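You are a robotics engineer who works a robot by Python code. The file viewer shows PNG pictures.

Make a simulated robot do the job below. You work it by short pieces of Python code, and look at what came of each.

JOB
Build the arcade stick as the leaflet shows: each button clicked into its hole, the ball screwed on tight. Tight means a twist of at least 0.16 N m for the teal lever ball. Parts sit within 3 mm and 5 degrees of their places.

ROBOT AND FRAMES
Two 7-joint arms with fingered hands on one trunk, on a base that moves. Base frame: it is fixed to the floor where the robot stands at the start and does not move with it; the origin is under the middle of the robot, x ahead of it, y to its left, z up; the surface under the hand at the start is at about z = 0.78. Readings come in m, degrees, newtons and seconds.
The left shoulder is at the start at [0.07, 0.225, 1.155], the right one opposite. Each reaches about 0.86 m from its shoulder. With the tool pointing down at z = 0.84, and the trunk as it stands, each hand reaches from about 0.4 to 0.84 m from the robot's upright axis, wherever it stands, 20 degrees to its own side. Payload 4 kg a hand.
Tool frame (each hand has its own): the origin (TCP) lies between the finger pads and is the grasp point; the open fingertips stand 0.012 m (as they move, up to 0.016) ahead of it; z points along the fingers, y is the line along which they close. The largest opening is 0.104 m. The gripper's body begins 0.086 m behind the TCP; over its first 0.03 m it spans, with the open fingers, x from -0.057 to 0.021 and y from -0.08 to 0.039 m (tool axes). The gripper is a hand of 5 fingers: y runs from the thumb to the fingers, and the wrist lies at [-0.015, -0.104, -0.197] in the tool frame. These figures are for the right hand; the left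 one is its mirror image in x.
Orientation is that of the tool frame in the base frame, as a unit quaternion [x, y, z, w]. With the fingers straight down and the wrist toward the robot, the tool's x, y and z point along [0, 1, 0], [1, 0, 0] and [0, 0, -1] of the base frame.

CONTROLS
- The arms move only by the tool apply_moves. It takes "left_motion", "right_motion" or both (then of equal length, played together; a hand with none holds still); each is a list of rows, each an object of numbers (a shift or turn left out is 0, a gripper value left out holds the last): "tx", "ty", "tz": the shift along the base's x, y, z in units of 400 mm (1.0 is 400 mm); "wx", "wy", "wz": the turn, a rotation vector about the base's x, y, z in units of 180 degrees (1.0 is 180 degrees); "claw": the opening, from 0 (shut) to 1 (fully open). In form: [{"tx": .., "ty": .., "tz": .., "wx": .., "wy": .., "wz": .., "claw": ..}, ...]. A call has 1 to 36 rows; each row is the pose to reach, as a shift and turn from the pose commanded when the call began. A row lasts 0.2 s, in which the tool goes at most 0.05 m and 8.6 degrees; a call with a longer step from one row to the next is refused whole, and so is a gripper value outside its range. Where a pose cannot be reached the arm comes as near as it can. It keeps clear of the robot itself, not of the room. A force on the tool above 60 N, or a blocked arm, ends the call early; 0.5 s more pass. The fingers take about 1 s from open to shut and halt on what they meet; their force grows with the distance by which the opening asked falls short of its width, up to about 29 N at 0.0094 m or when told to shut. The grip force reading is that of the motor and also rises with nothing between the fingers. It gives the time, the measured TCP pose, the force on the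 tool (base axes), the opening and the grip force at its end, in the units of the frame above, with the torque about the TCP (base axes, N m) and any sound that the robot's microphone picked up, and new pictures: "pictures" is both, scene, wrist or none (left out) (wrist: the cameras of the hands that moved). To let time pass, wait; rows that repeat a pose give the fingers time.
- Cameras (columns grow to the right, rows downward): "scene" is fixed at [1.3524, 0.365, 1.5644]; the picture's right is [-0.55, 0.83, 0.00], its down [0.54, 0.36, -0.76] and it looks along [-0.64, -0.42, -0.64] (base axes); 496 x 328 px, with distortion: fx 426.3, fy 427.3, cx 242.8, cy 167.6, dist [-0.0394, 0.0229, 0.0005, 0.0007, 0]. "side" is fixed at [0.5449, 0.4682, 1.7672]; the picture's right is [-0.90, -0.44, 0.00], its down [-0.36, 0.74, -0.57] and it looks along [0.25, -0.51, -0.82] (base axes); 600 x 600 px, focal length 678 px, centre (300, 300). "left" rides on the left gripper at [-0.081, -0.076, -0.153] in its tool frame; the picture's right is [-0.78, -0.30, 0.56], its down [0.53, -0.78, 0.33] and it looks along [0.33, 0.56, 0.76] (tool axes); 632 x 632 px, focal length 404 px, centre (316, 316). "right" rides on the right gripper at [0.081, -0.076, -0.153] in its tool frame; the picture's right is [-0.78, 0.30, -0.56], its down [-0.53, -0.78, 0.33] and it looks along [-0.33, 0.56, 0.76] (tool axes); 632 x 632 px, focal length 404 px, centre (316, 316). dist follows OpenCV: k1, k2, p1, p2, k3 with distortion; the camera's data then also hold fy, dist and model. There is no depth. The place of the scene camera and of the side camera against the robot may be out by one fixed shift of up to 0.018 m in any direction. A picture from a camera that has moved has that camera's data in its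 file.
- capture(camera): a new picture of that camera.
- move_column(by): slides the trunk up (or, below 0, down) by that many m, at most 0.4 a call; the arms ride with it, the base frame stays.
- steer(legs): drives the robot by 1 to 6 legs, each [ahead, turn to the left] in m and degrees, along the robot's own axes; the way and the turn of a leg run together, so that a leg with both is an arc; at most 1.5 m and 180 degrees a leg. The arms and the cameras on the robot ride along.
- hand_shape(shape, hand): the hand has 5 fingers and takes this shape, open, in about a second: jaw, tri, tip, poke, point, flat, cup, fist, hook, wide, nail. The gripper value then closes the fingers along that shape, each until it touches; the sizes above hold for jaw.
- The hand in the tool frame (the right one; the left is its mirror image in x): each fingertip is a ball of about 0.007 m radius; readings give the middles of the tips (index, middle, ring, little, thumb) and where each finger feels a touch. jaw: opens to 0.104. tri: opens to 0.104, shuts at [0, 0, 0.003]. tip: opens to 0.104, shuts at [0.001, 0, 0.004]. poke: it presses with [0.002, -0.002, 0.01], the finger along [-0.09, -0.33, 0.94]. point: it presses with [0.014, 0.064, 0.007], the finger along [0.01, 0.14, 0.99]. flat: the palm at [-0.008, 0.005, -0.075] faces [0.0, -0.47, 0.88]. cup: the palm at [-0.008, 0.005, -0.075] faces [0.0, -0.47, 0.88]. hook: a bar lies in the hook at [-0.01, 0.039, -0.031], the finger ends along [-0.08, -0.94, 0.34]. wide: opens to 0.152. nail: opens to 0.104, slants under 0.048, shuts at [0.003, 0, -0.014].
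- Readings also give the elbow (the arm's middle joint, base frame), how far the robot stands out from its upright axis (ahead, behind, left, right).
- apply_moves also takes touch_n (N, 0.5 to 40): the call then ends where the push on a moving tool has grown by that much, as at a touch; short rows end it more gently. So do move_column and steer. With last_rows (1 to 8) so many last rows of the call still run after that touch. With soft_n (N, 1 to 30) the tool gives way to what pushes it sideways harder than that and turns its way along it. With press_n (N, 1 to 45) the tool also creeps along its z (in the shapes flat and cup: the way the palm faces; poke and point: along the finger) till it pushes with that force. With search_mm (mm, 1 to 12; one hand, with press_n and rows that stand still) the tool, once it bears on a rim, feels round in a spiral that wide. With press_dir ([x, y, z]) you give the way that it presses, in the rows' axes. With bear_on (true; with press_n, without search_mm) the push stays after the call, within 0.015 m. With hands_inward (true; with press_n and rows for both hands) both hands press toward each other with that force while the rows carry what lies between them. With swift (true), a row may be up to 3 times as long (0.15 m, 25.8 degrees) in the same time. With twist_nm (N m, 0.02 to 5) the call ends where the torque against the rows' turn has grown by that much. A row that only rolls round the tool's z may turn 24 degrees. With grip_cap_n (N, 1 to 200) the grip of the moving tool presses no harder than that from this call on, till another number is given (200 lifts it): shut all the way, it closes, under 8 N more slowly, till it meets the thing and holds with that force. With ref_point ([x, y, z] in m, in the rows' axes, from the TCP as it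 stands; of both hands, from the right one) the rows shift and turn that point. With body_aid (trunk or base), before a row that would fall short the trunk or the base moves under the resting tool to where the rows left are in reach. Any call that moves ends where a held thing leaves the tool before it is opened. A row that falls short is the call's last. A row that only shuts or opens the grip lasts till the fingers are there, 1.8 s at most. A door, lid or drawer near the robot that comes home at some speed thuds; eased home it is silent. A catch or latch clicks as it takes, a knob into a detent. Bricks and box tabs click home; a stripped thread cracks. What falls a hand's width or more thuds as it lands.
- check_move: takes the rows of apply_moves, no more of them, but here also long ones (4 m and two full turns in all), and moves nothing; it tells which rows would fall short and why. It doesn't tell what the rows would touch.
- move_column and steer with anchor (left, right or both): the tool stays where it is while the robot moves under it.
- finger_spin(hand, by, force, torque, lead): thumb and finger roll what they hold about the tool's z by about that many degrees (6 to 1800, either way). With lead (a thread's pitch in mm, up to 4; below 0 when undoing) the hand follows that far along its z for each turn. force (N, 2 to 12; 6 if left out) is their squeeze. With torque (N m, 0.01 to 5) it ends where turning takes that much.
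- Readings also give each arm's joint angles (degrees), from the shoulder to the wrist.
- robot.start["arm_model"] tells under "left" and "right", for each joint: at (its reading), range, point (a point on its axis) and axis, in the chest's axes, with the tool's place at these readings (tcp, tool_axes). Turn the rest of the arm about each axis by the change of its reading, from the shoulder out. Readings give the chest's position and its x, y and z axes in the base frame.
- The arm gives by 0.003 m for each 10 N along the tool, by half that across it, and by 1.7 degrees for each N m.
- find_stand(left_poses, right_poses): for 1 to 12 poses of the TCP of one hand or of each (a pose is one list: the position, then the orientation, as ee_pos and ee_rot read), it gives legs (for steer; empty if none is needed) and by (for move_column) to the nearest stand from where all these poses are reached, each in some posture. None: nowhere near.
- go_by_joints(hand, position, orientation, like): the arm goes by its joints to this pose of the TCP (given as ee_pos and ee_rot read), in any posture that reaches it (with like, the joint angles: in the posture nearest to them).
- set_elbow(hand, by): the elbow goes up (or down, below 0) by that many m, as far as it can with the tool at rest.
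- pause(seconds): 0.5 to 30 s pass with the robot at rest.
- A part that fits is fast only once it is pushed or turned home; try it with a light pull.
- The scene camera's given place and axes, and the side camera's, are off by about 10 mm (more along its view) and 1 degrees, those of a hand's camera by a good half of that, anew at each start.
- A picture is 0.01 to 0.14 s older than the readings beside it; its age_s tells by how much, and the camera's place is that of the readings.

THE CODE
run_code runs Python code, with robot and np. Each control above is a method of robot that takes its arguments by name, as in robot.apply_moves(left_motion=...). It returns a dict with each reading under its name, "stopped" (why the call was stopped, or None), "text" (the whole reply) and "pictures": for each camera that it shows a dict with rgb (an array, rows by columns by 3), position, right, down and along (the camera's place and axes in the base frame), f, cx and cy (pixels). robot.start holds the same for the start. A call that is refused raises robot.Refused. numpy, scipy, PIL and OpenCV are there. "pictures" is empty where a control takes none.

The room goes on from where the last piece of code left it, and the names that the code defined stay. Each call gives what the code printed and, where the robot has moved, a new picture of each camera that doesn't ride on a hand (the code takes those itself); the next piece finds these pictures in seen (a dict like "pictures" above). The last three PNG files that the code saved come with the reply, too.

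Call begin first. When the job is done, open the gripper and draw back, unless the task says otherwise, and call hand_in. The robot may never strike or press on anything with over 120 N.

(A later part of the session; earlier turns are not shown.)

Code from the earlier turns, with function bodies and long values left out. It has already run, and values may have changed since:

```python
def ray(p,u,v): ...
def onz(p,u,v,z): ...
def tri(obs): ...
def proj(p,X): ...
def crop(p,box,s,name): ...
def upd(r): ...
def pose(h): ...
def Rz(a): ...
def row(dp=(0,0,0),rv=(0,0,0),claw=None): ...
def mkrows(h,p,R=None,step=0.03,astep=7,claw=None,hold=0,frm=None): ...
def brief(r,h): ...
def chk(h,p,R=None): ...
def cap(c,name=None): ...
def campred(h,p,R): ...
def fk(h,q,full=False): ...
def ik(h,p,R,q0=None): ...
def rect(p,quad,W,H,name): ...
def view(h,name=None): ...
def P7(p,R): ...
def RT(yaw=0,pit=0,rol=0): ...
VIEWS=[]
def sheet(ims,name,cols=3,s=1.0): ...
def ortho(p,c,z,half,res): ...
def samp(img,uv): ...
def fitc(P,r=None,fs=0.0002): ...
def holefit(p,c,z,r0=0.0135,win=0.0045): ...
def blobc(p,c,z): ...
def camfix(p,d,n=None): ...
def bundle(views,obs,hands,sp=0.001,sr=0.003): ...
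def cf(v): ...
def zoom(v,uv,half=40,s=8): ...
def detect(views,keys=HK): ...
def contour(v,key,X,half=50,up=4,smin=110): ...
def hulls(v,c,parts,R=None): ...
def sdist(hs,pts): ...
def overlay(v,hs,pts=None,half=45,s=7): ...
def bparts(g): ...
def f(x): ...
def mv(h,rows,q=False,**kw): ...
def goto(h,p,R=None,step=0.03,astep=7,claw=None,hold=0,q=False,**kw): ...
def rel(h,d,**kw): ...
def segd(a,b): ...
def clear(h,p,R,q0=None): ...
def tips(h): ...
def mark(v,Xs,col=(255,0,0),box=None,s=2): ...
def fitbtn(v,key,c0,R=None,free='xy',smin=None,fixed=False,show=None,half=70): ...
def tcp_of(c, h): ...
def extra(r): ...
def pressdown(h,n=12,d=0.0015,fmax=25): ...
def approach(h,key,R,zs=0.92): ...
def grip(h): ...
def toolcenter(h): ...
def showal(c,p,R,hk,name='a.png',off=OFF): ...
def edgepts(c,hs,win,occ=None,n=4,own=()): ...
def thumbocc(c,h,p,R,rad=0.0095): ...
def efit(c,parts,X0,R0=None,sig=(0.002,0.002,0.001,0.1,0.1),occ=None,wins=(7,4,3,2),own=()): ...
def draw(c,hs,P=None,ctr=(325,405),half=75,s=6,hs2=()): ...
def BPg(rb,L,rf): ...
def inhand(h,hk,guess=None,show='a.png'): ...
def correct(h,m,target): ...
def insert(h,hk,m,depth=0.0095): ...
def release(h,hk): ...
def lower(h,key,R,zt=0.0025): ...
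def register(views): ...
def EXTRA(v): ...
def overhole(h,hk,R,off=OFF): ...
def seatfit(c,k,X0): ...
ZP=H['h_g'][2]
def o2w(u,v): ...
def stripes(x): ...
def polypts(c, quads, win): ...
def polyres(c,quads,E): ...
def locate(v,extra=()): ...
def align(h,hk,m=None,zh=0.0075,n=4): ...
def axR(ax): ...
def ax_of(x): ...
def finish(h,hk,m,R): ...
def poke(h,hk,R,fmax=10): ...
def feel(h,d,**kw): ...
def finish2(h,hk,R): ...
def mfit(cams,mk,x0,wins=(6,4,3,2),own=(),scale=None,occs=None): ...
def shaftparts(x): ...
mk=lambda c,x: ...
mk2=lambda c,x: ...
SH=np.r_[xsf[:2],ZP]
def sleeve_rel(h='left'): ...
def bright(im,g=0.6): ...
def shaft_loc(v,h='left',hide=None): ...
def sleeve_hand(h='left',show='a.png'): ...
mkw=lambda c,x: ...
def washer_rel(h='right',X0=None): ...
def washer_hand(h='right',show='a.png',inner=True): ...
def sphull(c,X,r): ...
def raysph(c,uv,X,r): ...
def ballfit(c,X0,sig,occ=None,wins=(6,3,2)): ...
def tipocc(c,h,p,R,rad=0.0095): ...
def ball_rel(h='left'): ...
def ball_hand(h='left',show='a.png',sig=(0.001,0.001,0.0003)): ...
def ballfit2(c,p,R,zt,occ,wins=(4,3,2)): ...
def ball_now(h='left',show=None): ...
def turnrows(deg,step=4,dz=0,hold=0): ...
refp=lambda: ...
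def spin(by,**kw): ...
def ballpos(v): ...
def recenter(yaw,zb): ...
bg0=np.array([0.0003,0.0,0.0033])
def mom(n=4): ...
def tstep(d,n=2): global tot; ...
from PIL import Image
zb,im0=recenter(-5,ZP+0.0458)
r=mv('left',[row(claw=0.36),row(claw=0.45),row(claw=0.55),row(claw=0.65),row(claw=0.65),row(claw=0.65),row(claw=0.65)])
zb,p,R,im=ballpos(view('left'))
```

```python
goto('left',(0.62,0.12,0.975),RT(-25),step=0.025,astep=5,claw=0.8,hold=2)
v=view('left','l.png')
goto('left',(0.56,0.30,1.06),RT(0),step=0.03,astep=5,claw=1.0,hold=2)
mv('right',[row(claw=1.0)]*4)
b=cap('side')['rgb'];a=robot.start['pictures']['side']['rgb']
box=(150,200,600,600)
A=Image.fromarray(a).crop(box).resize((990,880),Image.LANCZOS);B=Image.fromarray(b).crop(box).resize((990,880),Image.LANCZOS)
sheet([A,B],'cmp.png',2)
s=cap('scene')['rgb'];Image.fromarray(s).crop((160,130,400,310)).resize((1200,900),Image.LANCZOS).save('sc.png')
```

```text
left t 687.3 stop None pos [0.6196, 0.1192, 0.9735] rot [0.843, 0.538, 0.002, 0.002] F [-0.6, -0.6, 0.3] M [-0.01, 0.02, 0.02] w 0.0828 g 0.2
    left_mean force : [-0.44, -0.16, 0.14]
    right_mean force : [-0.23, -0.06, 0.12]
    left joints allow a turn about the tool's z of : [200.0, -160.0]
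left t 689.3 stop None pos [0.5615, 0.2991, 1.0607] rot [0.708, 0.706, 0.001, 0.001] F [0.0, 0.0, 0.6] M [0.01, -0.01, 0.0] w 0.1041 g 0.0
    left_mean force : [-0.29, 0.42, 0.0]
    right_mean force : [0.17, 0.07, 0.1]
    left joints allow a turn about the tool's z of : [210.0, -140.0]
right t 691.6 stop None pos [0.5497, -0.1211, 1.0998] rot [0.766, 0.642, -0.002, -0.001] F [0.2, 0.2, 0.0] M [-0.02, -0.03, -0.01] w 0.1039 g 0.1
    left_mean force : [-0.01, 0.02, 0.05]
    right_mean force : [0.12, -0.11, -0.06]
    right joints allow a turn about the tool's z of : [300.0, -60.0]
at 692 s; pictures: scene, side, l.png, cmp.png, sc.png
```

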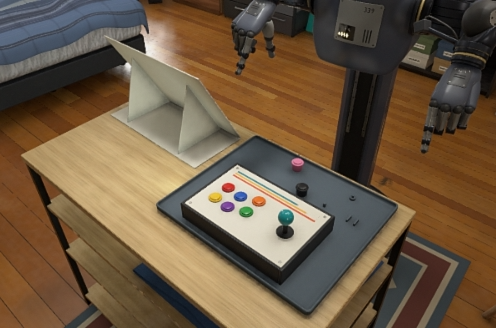

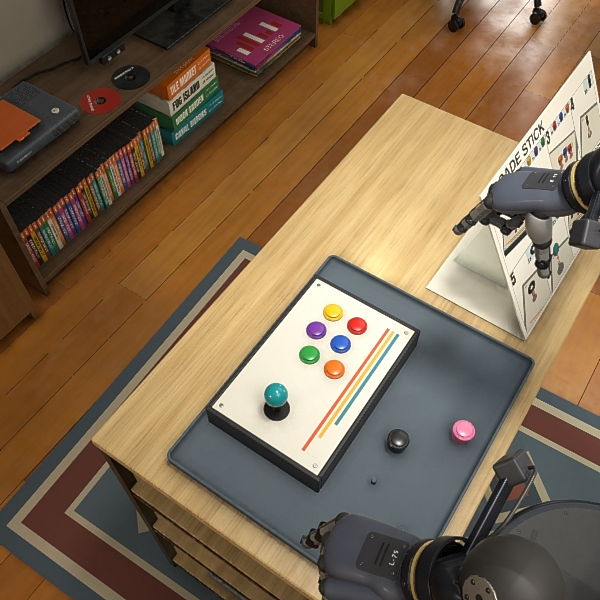

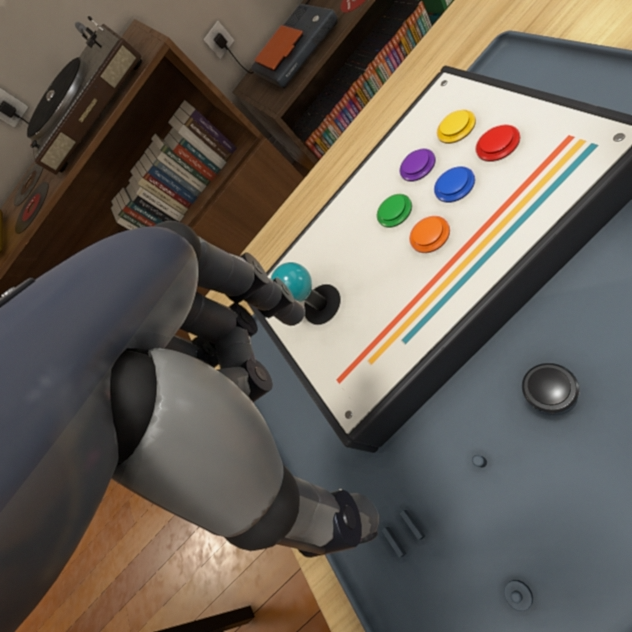

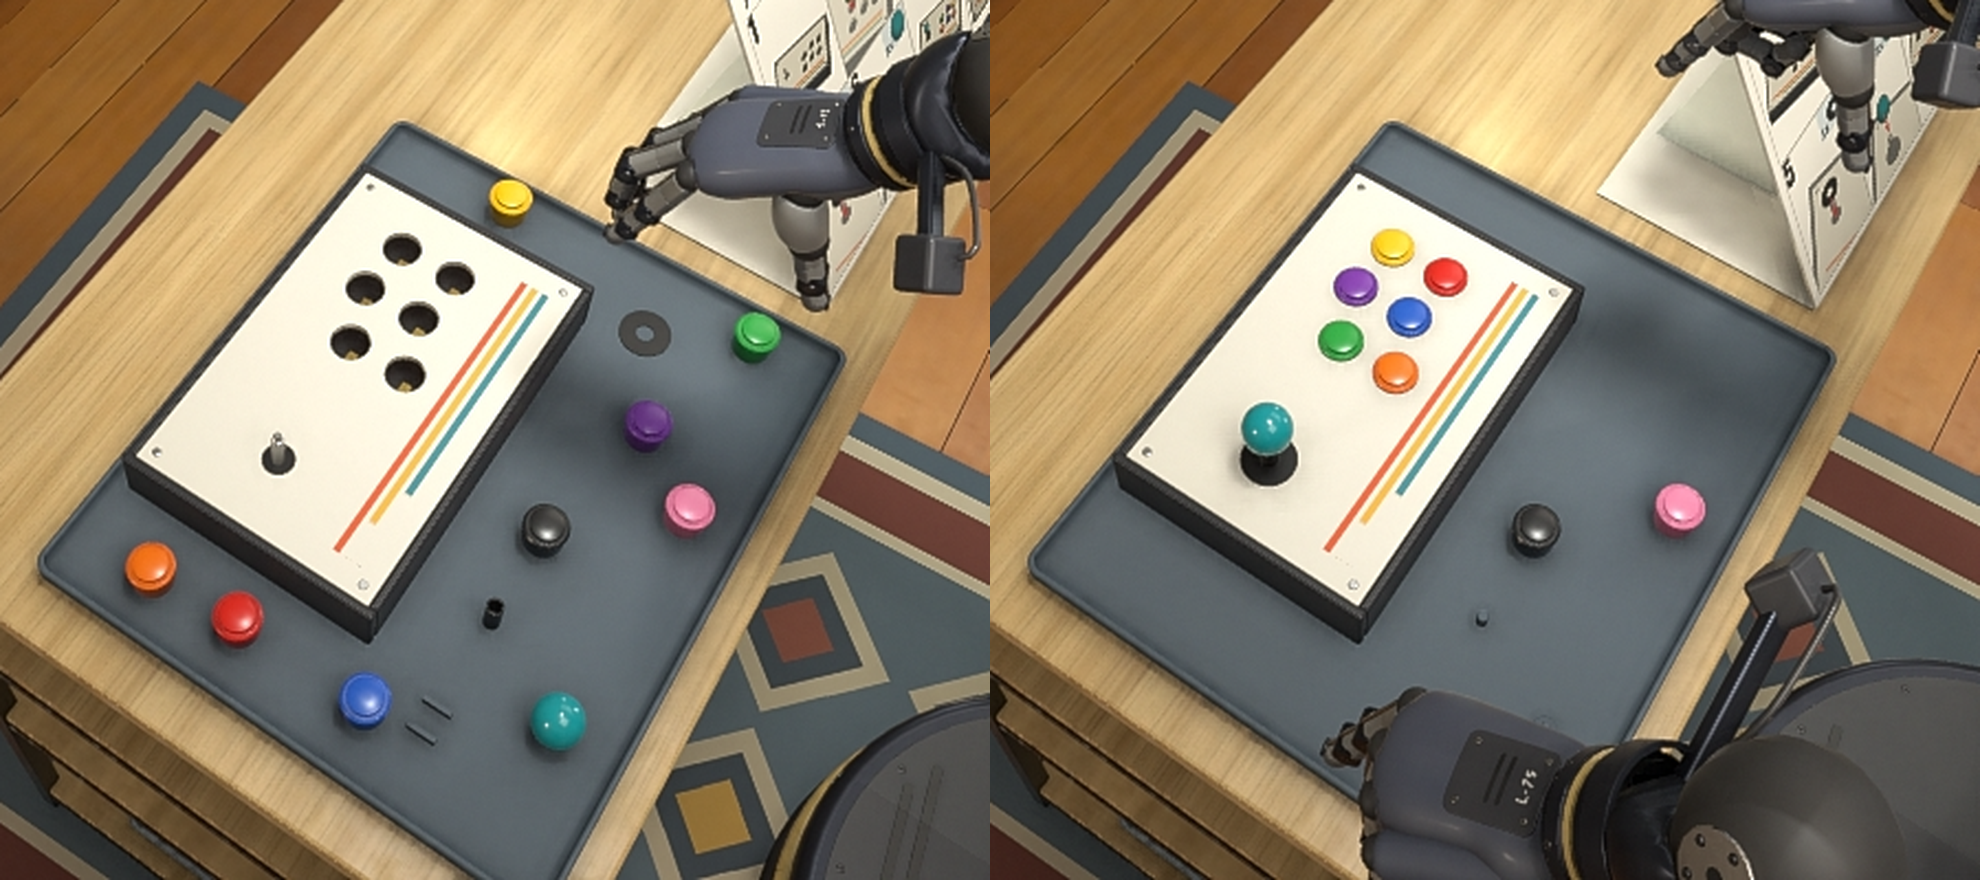

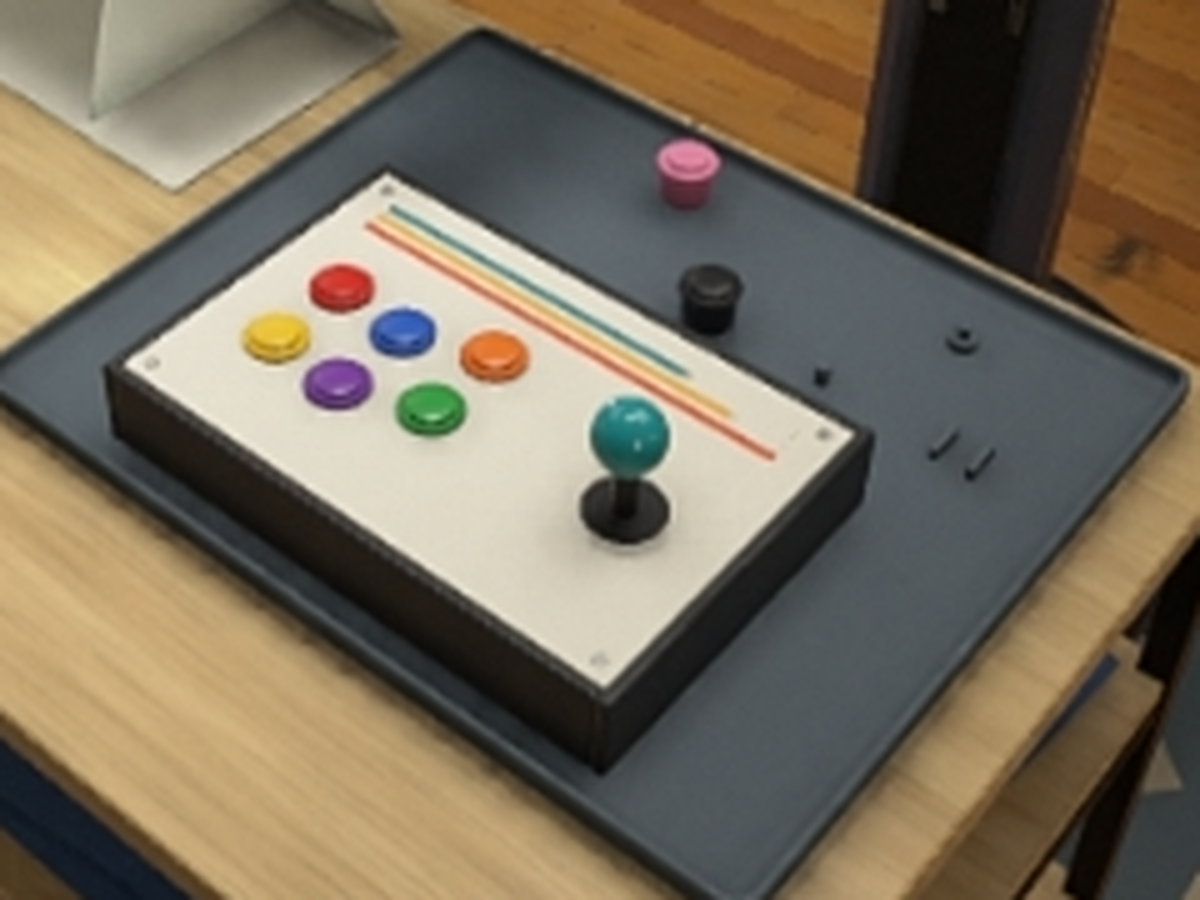

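```python
import os,glob
print(len(VIEWS))
L=np.array([0.58,-0.38,0.92])
sc=[]
for i,v in enumerate(VIEWS):
    d=L-np.array(v['position']);n=np.linalg.norm(d);sc.append((float(d@np.array(v['along'])/n),round(n,2),i))
sc.sort(reverse=True);print(sc[:6])
print(sorted(glob.glob('*.png'))[:80])
sheet([Image.fromarray(VIEWS[s[2]]['rgb']).resize((948,948),Image.LANCZOS) for s in sc[:2]],'leafchk.png',2)
```

```text
182
[(0.9089890704286506, np.float64(0.46), 73), (0.9046809309093289, np.float64(0.47), 76), (0.8887904425751094, np.float64(0.46), 75), (0.8848734265137815, np.float64(0.46), 74), (0.8786676856171827, np.float64(0.51), 5), (0.8619149312785497, np.float64(0.41), 12)]
['a.png', 'b.png', 'c.png', 'cmp.png', 'l.png', 'left.png', 'now.png', 'right.png', 'sc.png', 'tmp.png']
at 692 s; pictures: leafchk.png
```

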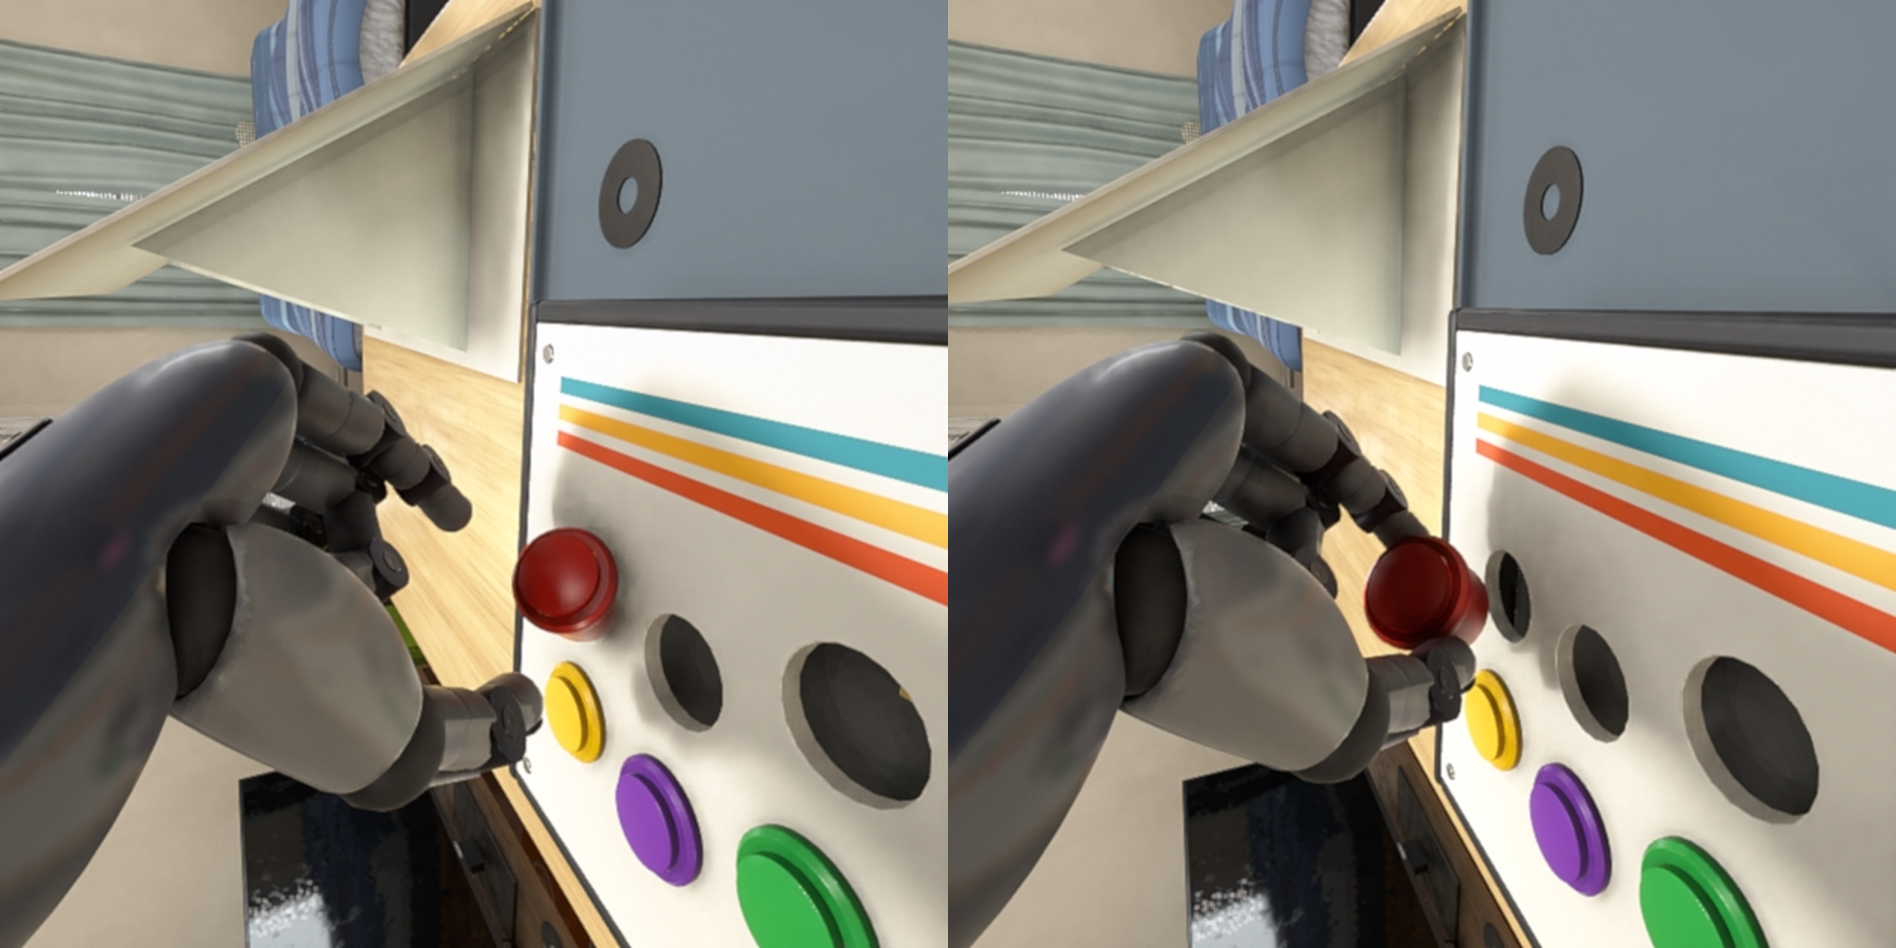

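```python
cands=[]
for nme,v in list(globals().items()):
    if isinstance(v,dict) and 'rgb' in v and 'along' in v: cands.append((nme,v))
cands+=[('V%d'%i,v) for i,v in enumerate(VIEWS)]
sc=[]
for nme,v in cands:
    d=L-np.array(v['position']);n=np.linalg.norm(d)
    if v['position'][0]<0.45 and v['rgb'].shape[0]==632: sc.append((round(float(d@np.array(v['along'])/n),2),round(float(n),2),nme,v))
sc.sort(key=lambda s:-s[0]);print([s[:3] for s in sc[:8]])
sheet([Image.fromarray(s[3]['rgb']).resize((948,948),Image.LANCZOS) for s in sc[:2]],'leafchk.png',2)
```

```text
[(0.89, 0.56, 'LP1'), (0.86, 0.51, 'LP2'), (0.64, 0.26, 'V47'), (0.62, 0.65, 'V141'), (0.59, 0.26, 'V50'), (0.53, 0.25, 'V48'), (0.53, 0.25, 'V49'), (0.39, 0.31, 'V35')]
at 692 s; pictures: leafchk.png
```

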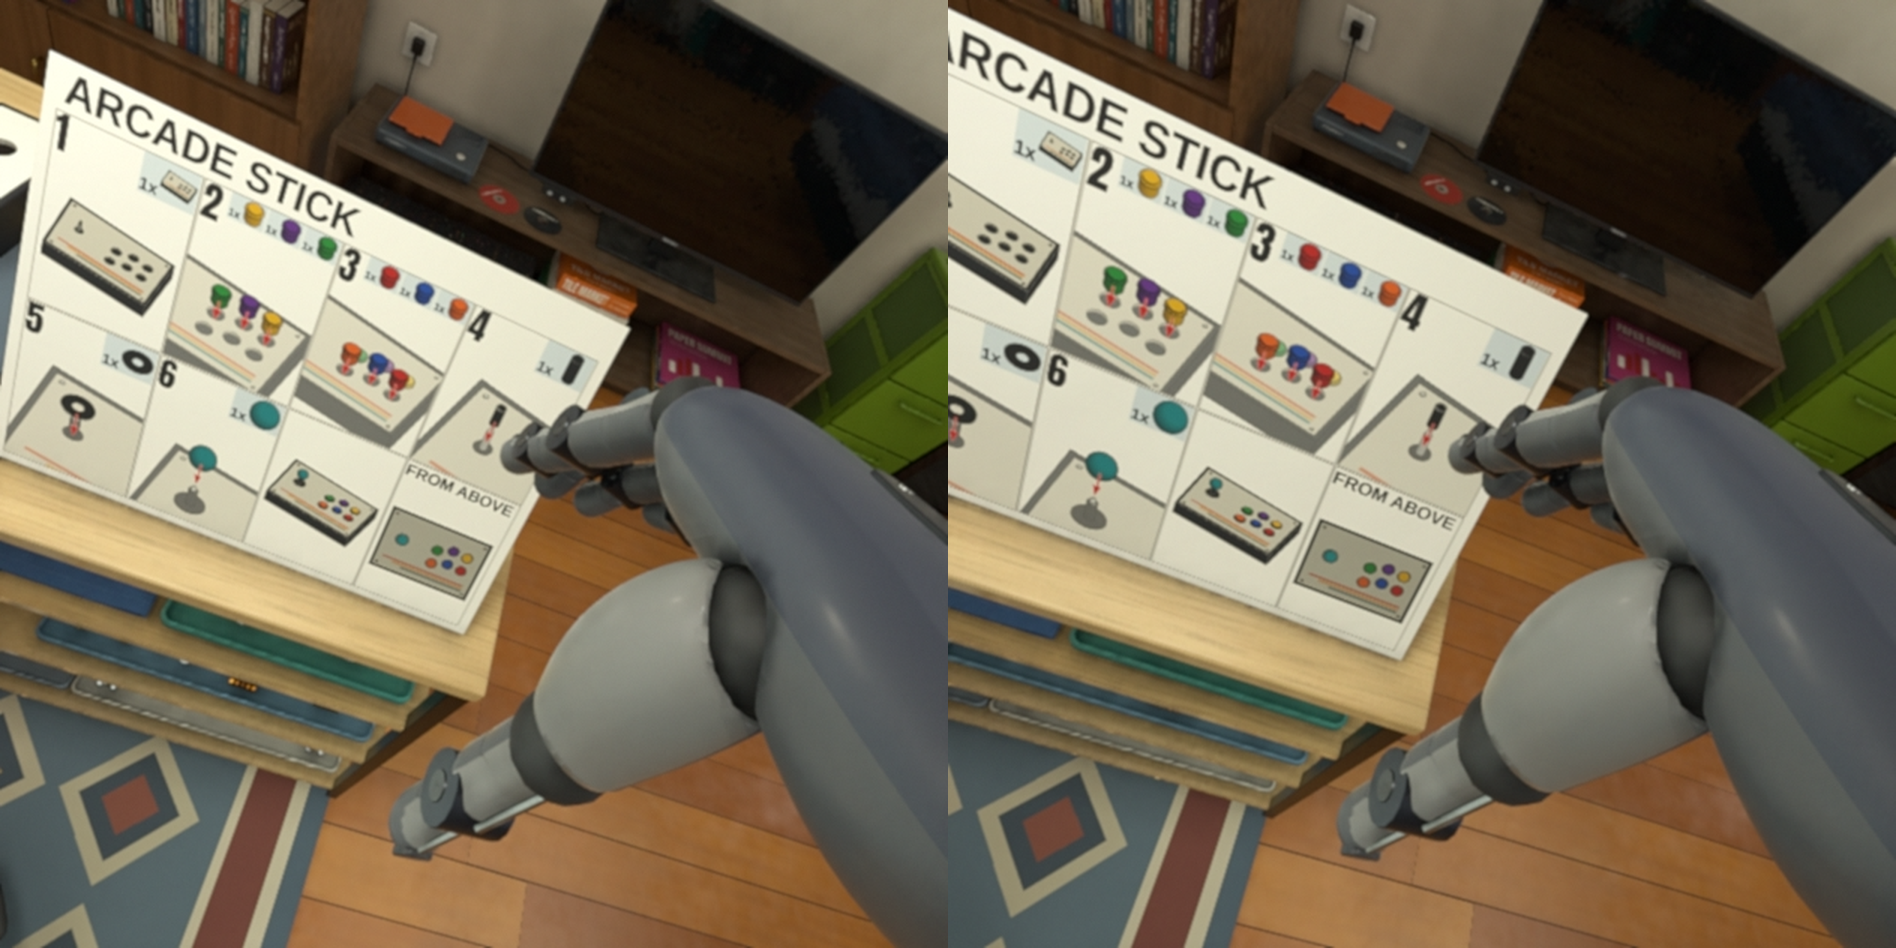

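Request:
hand_in()

```text
Handed in.
```

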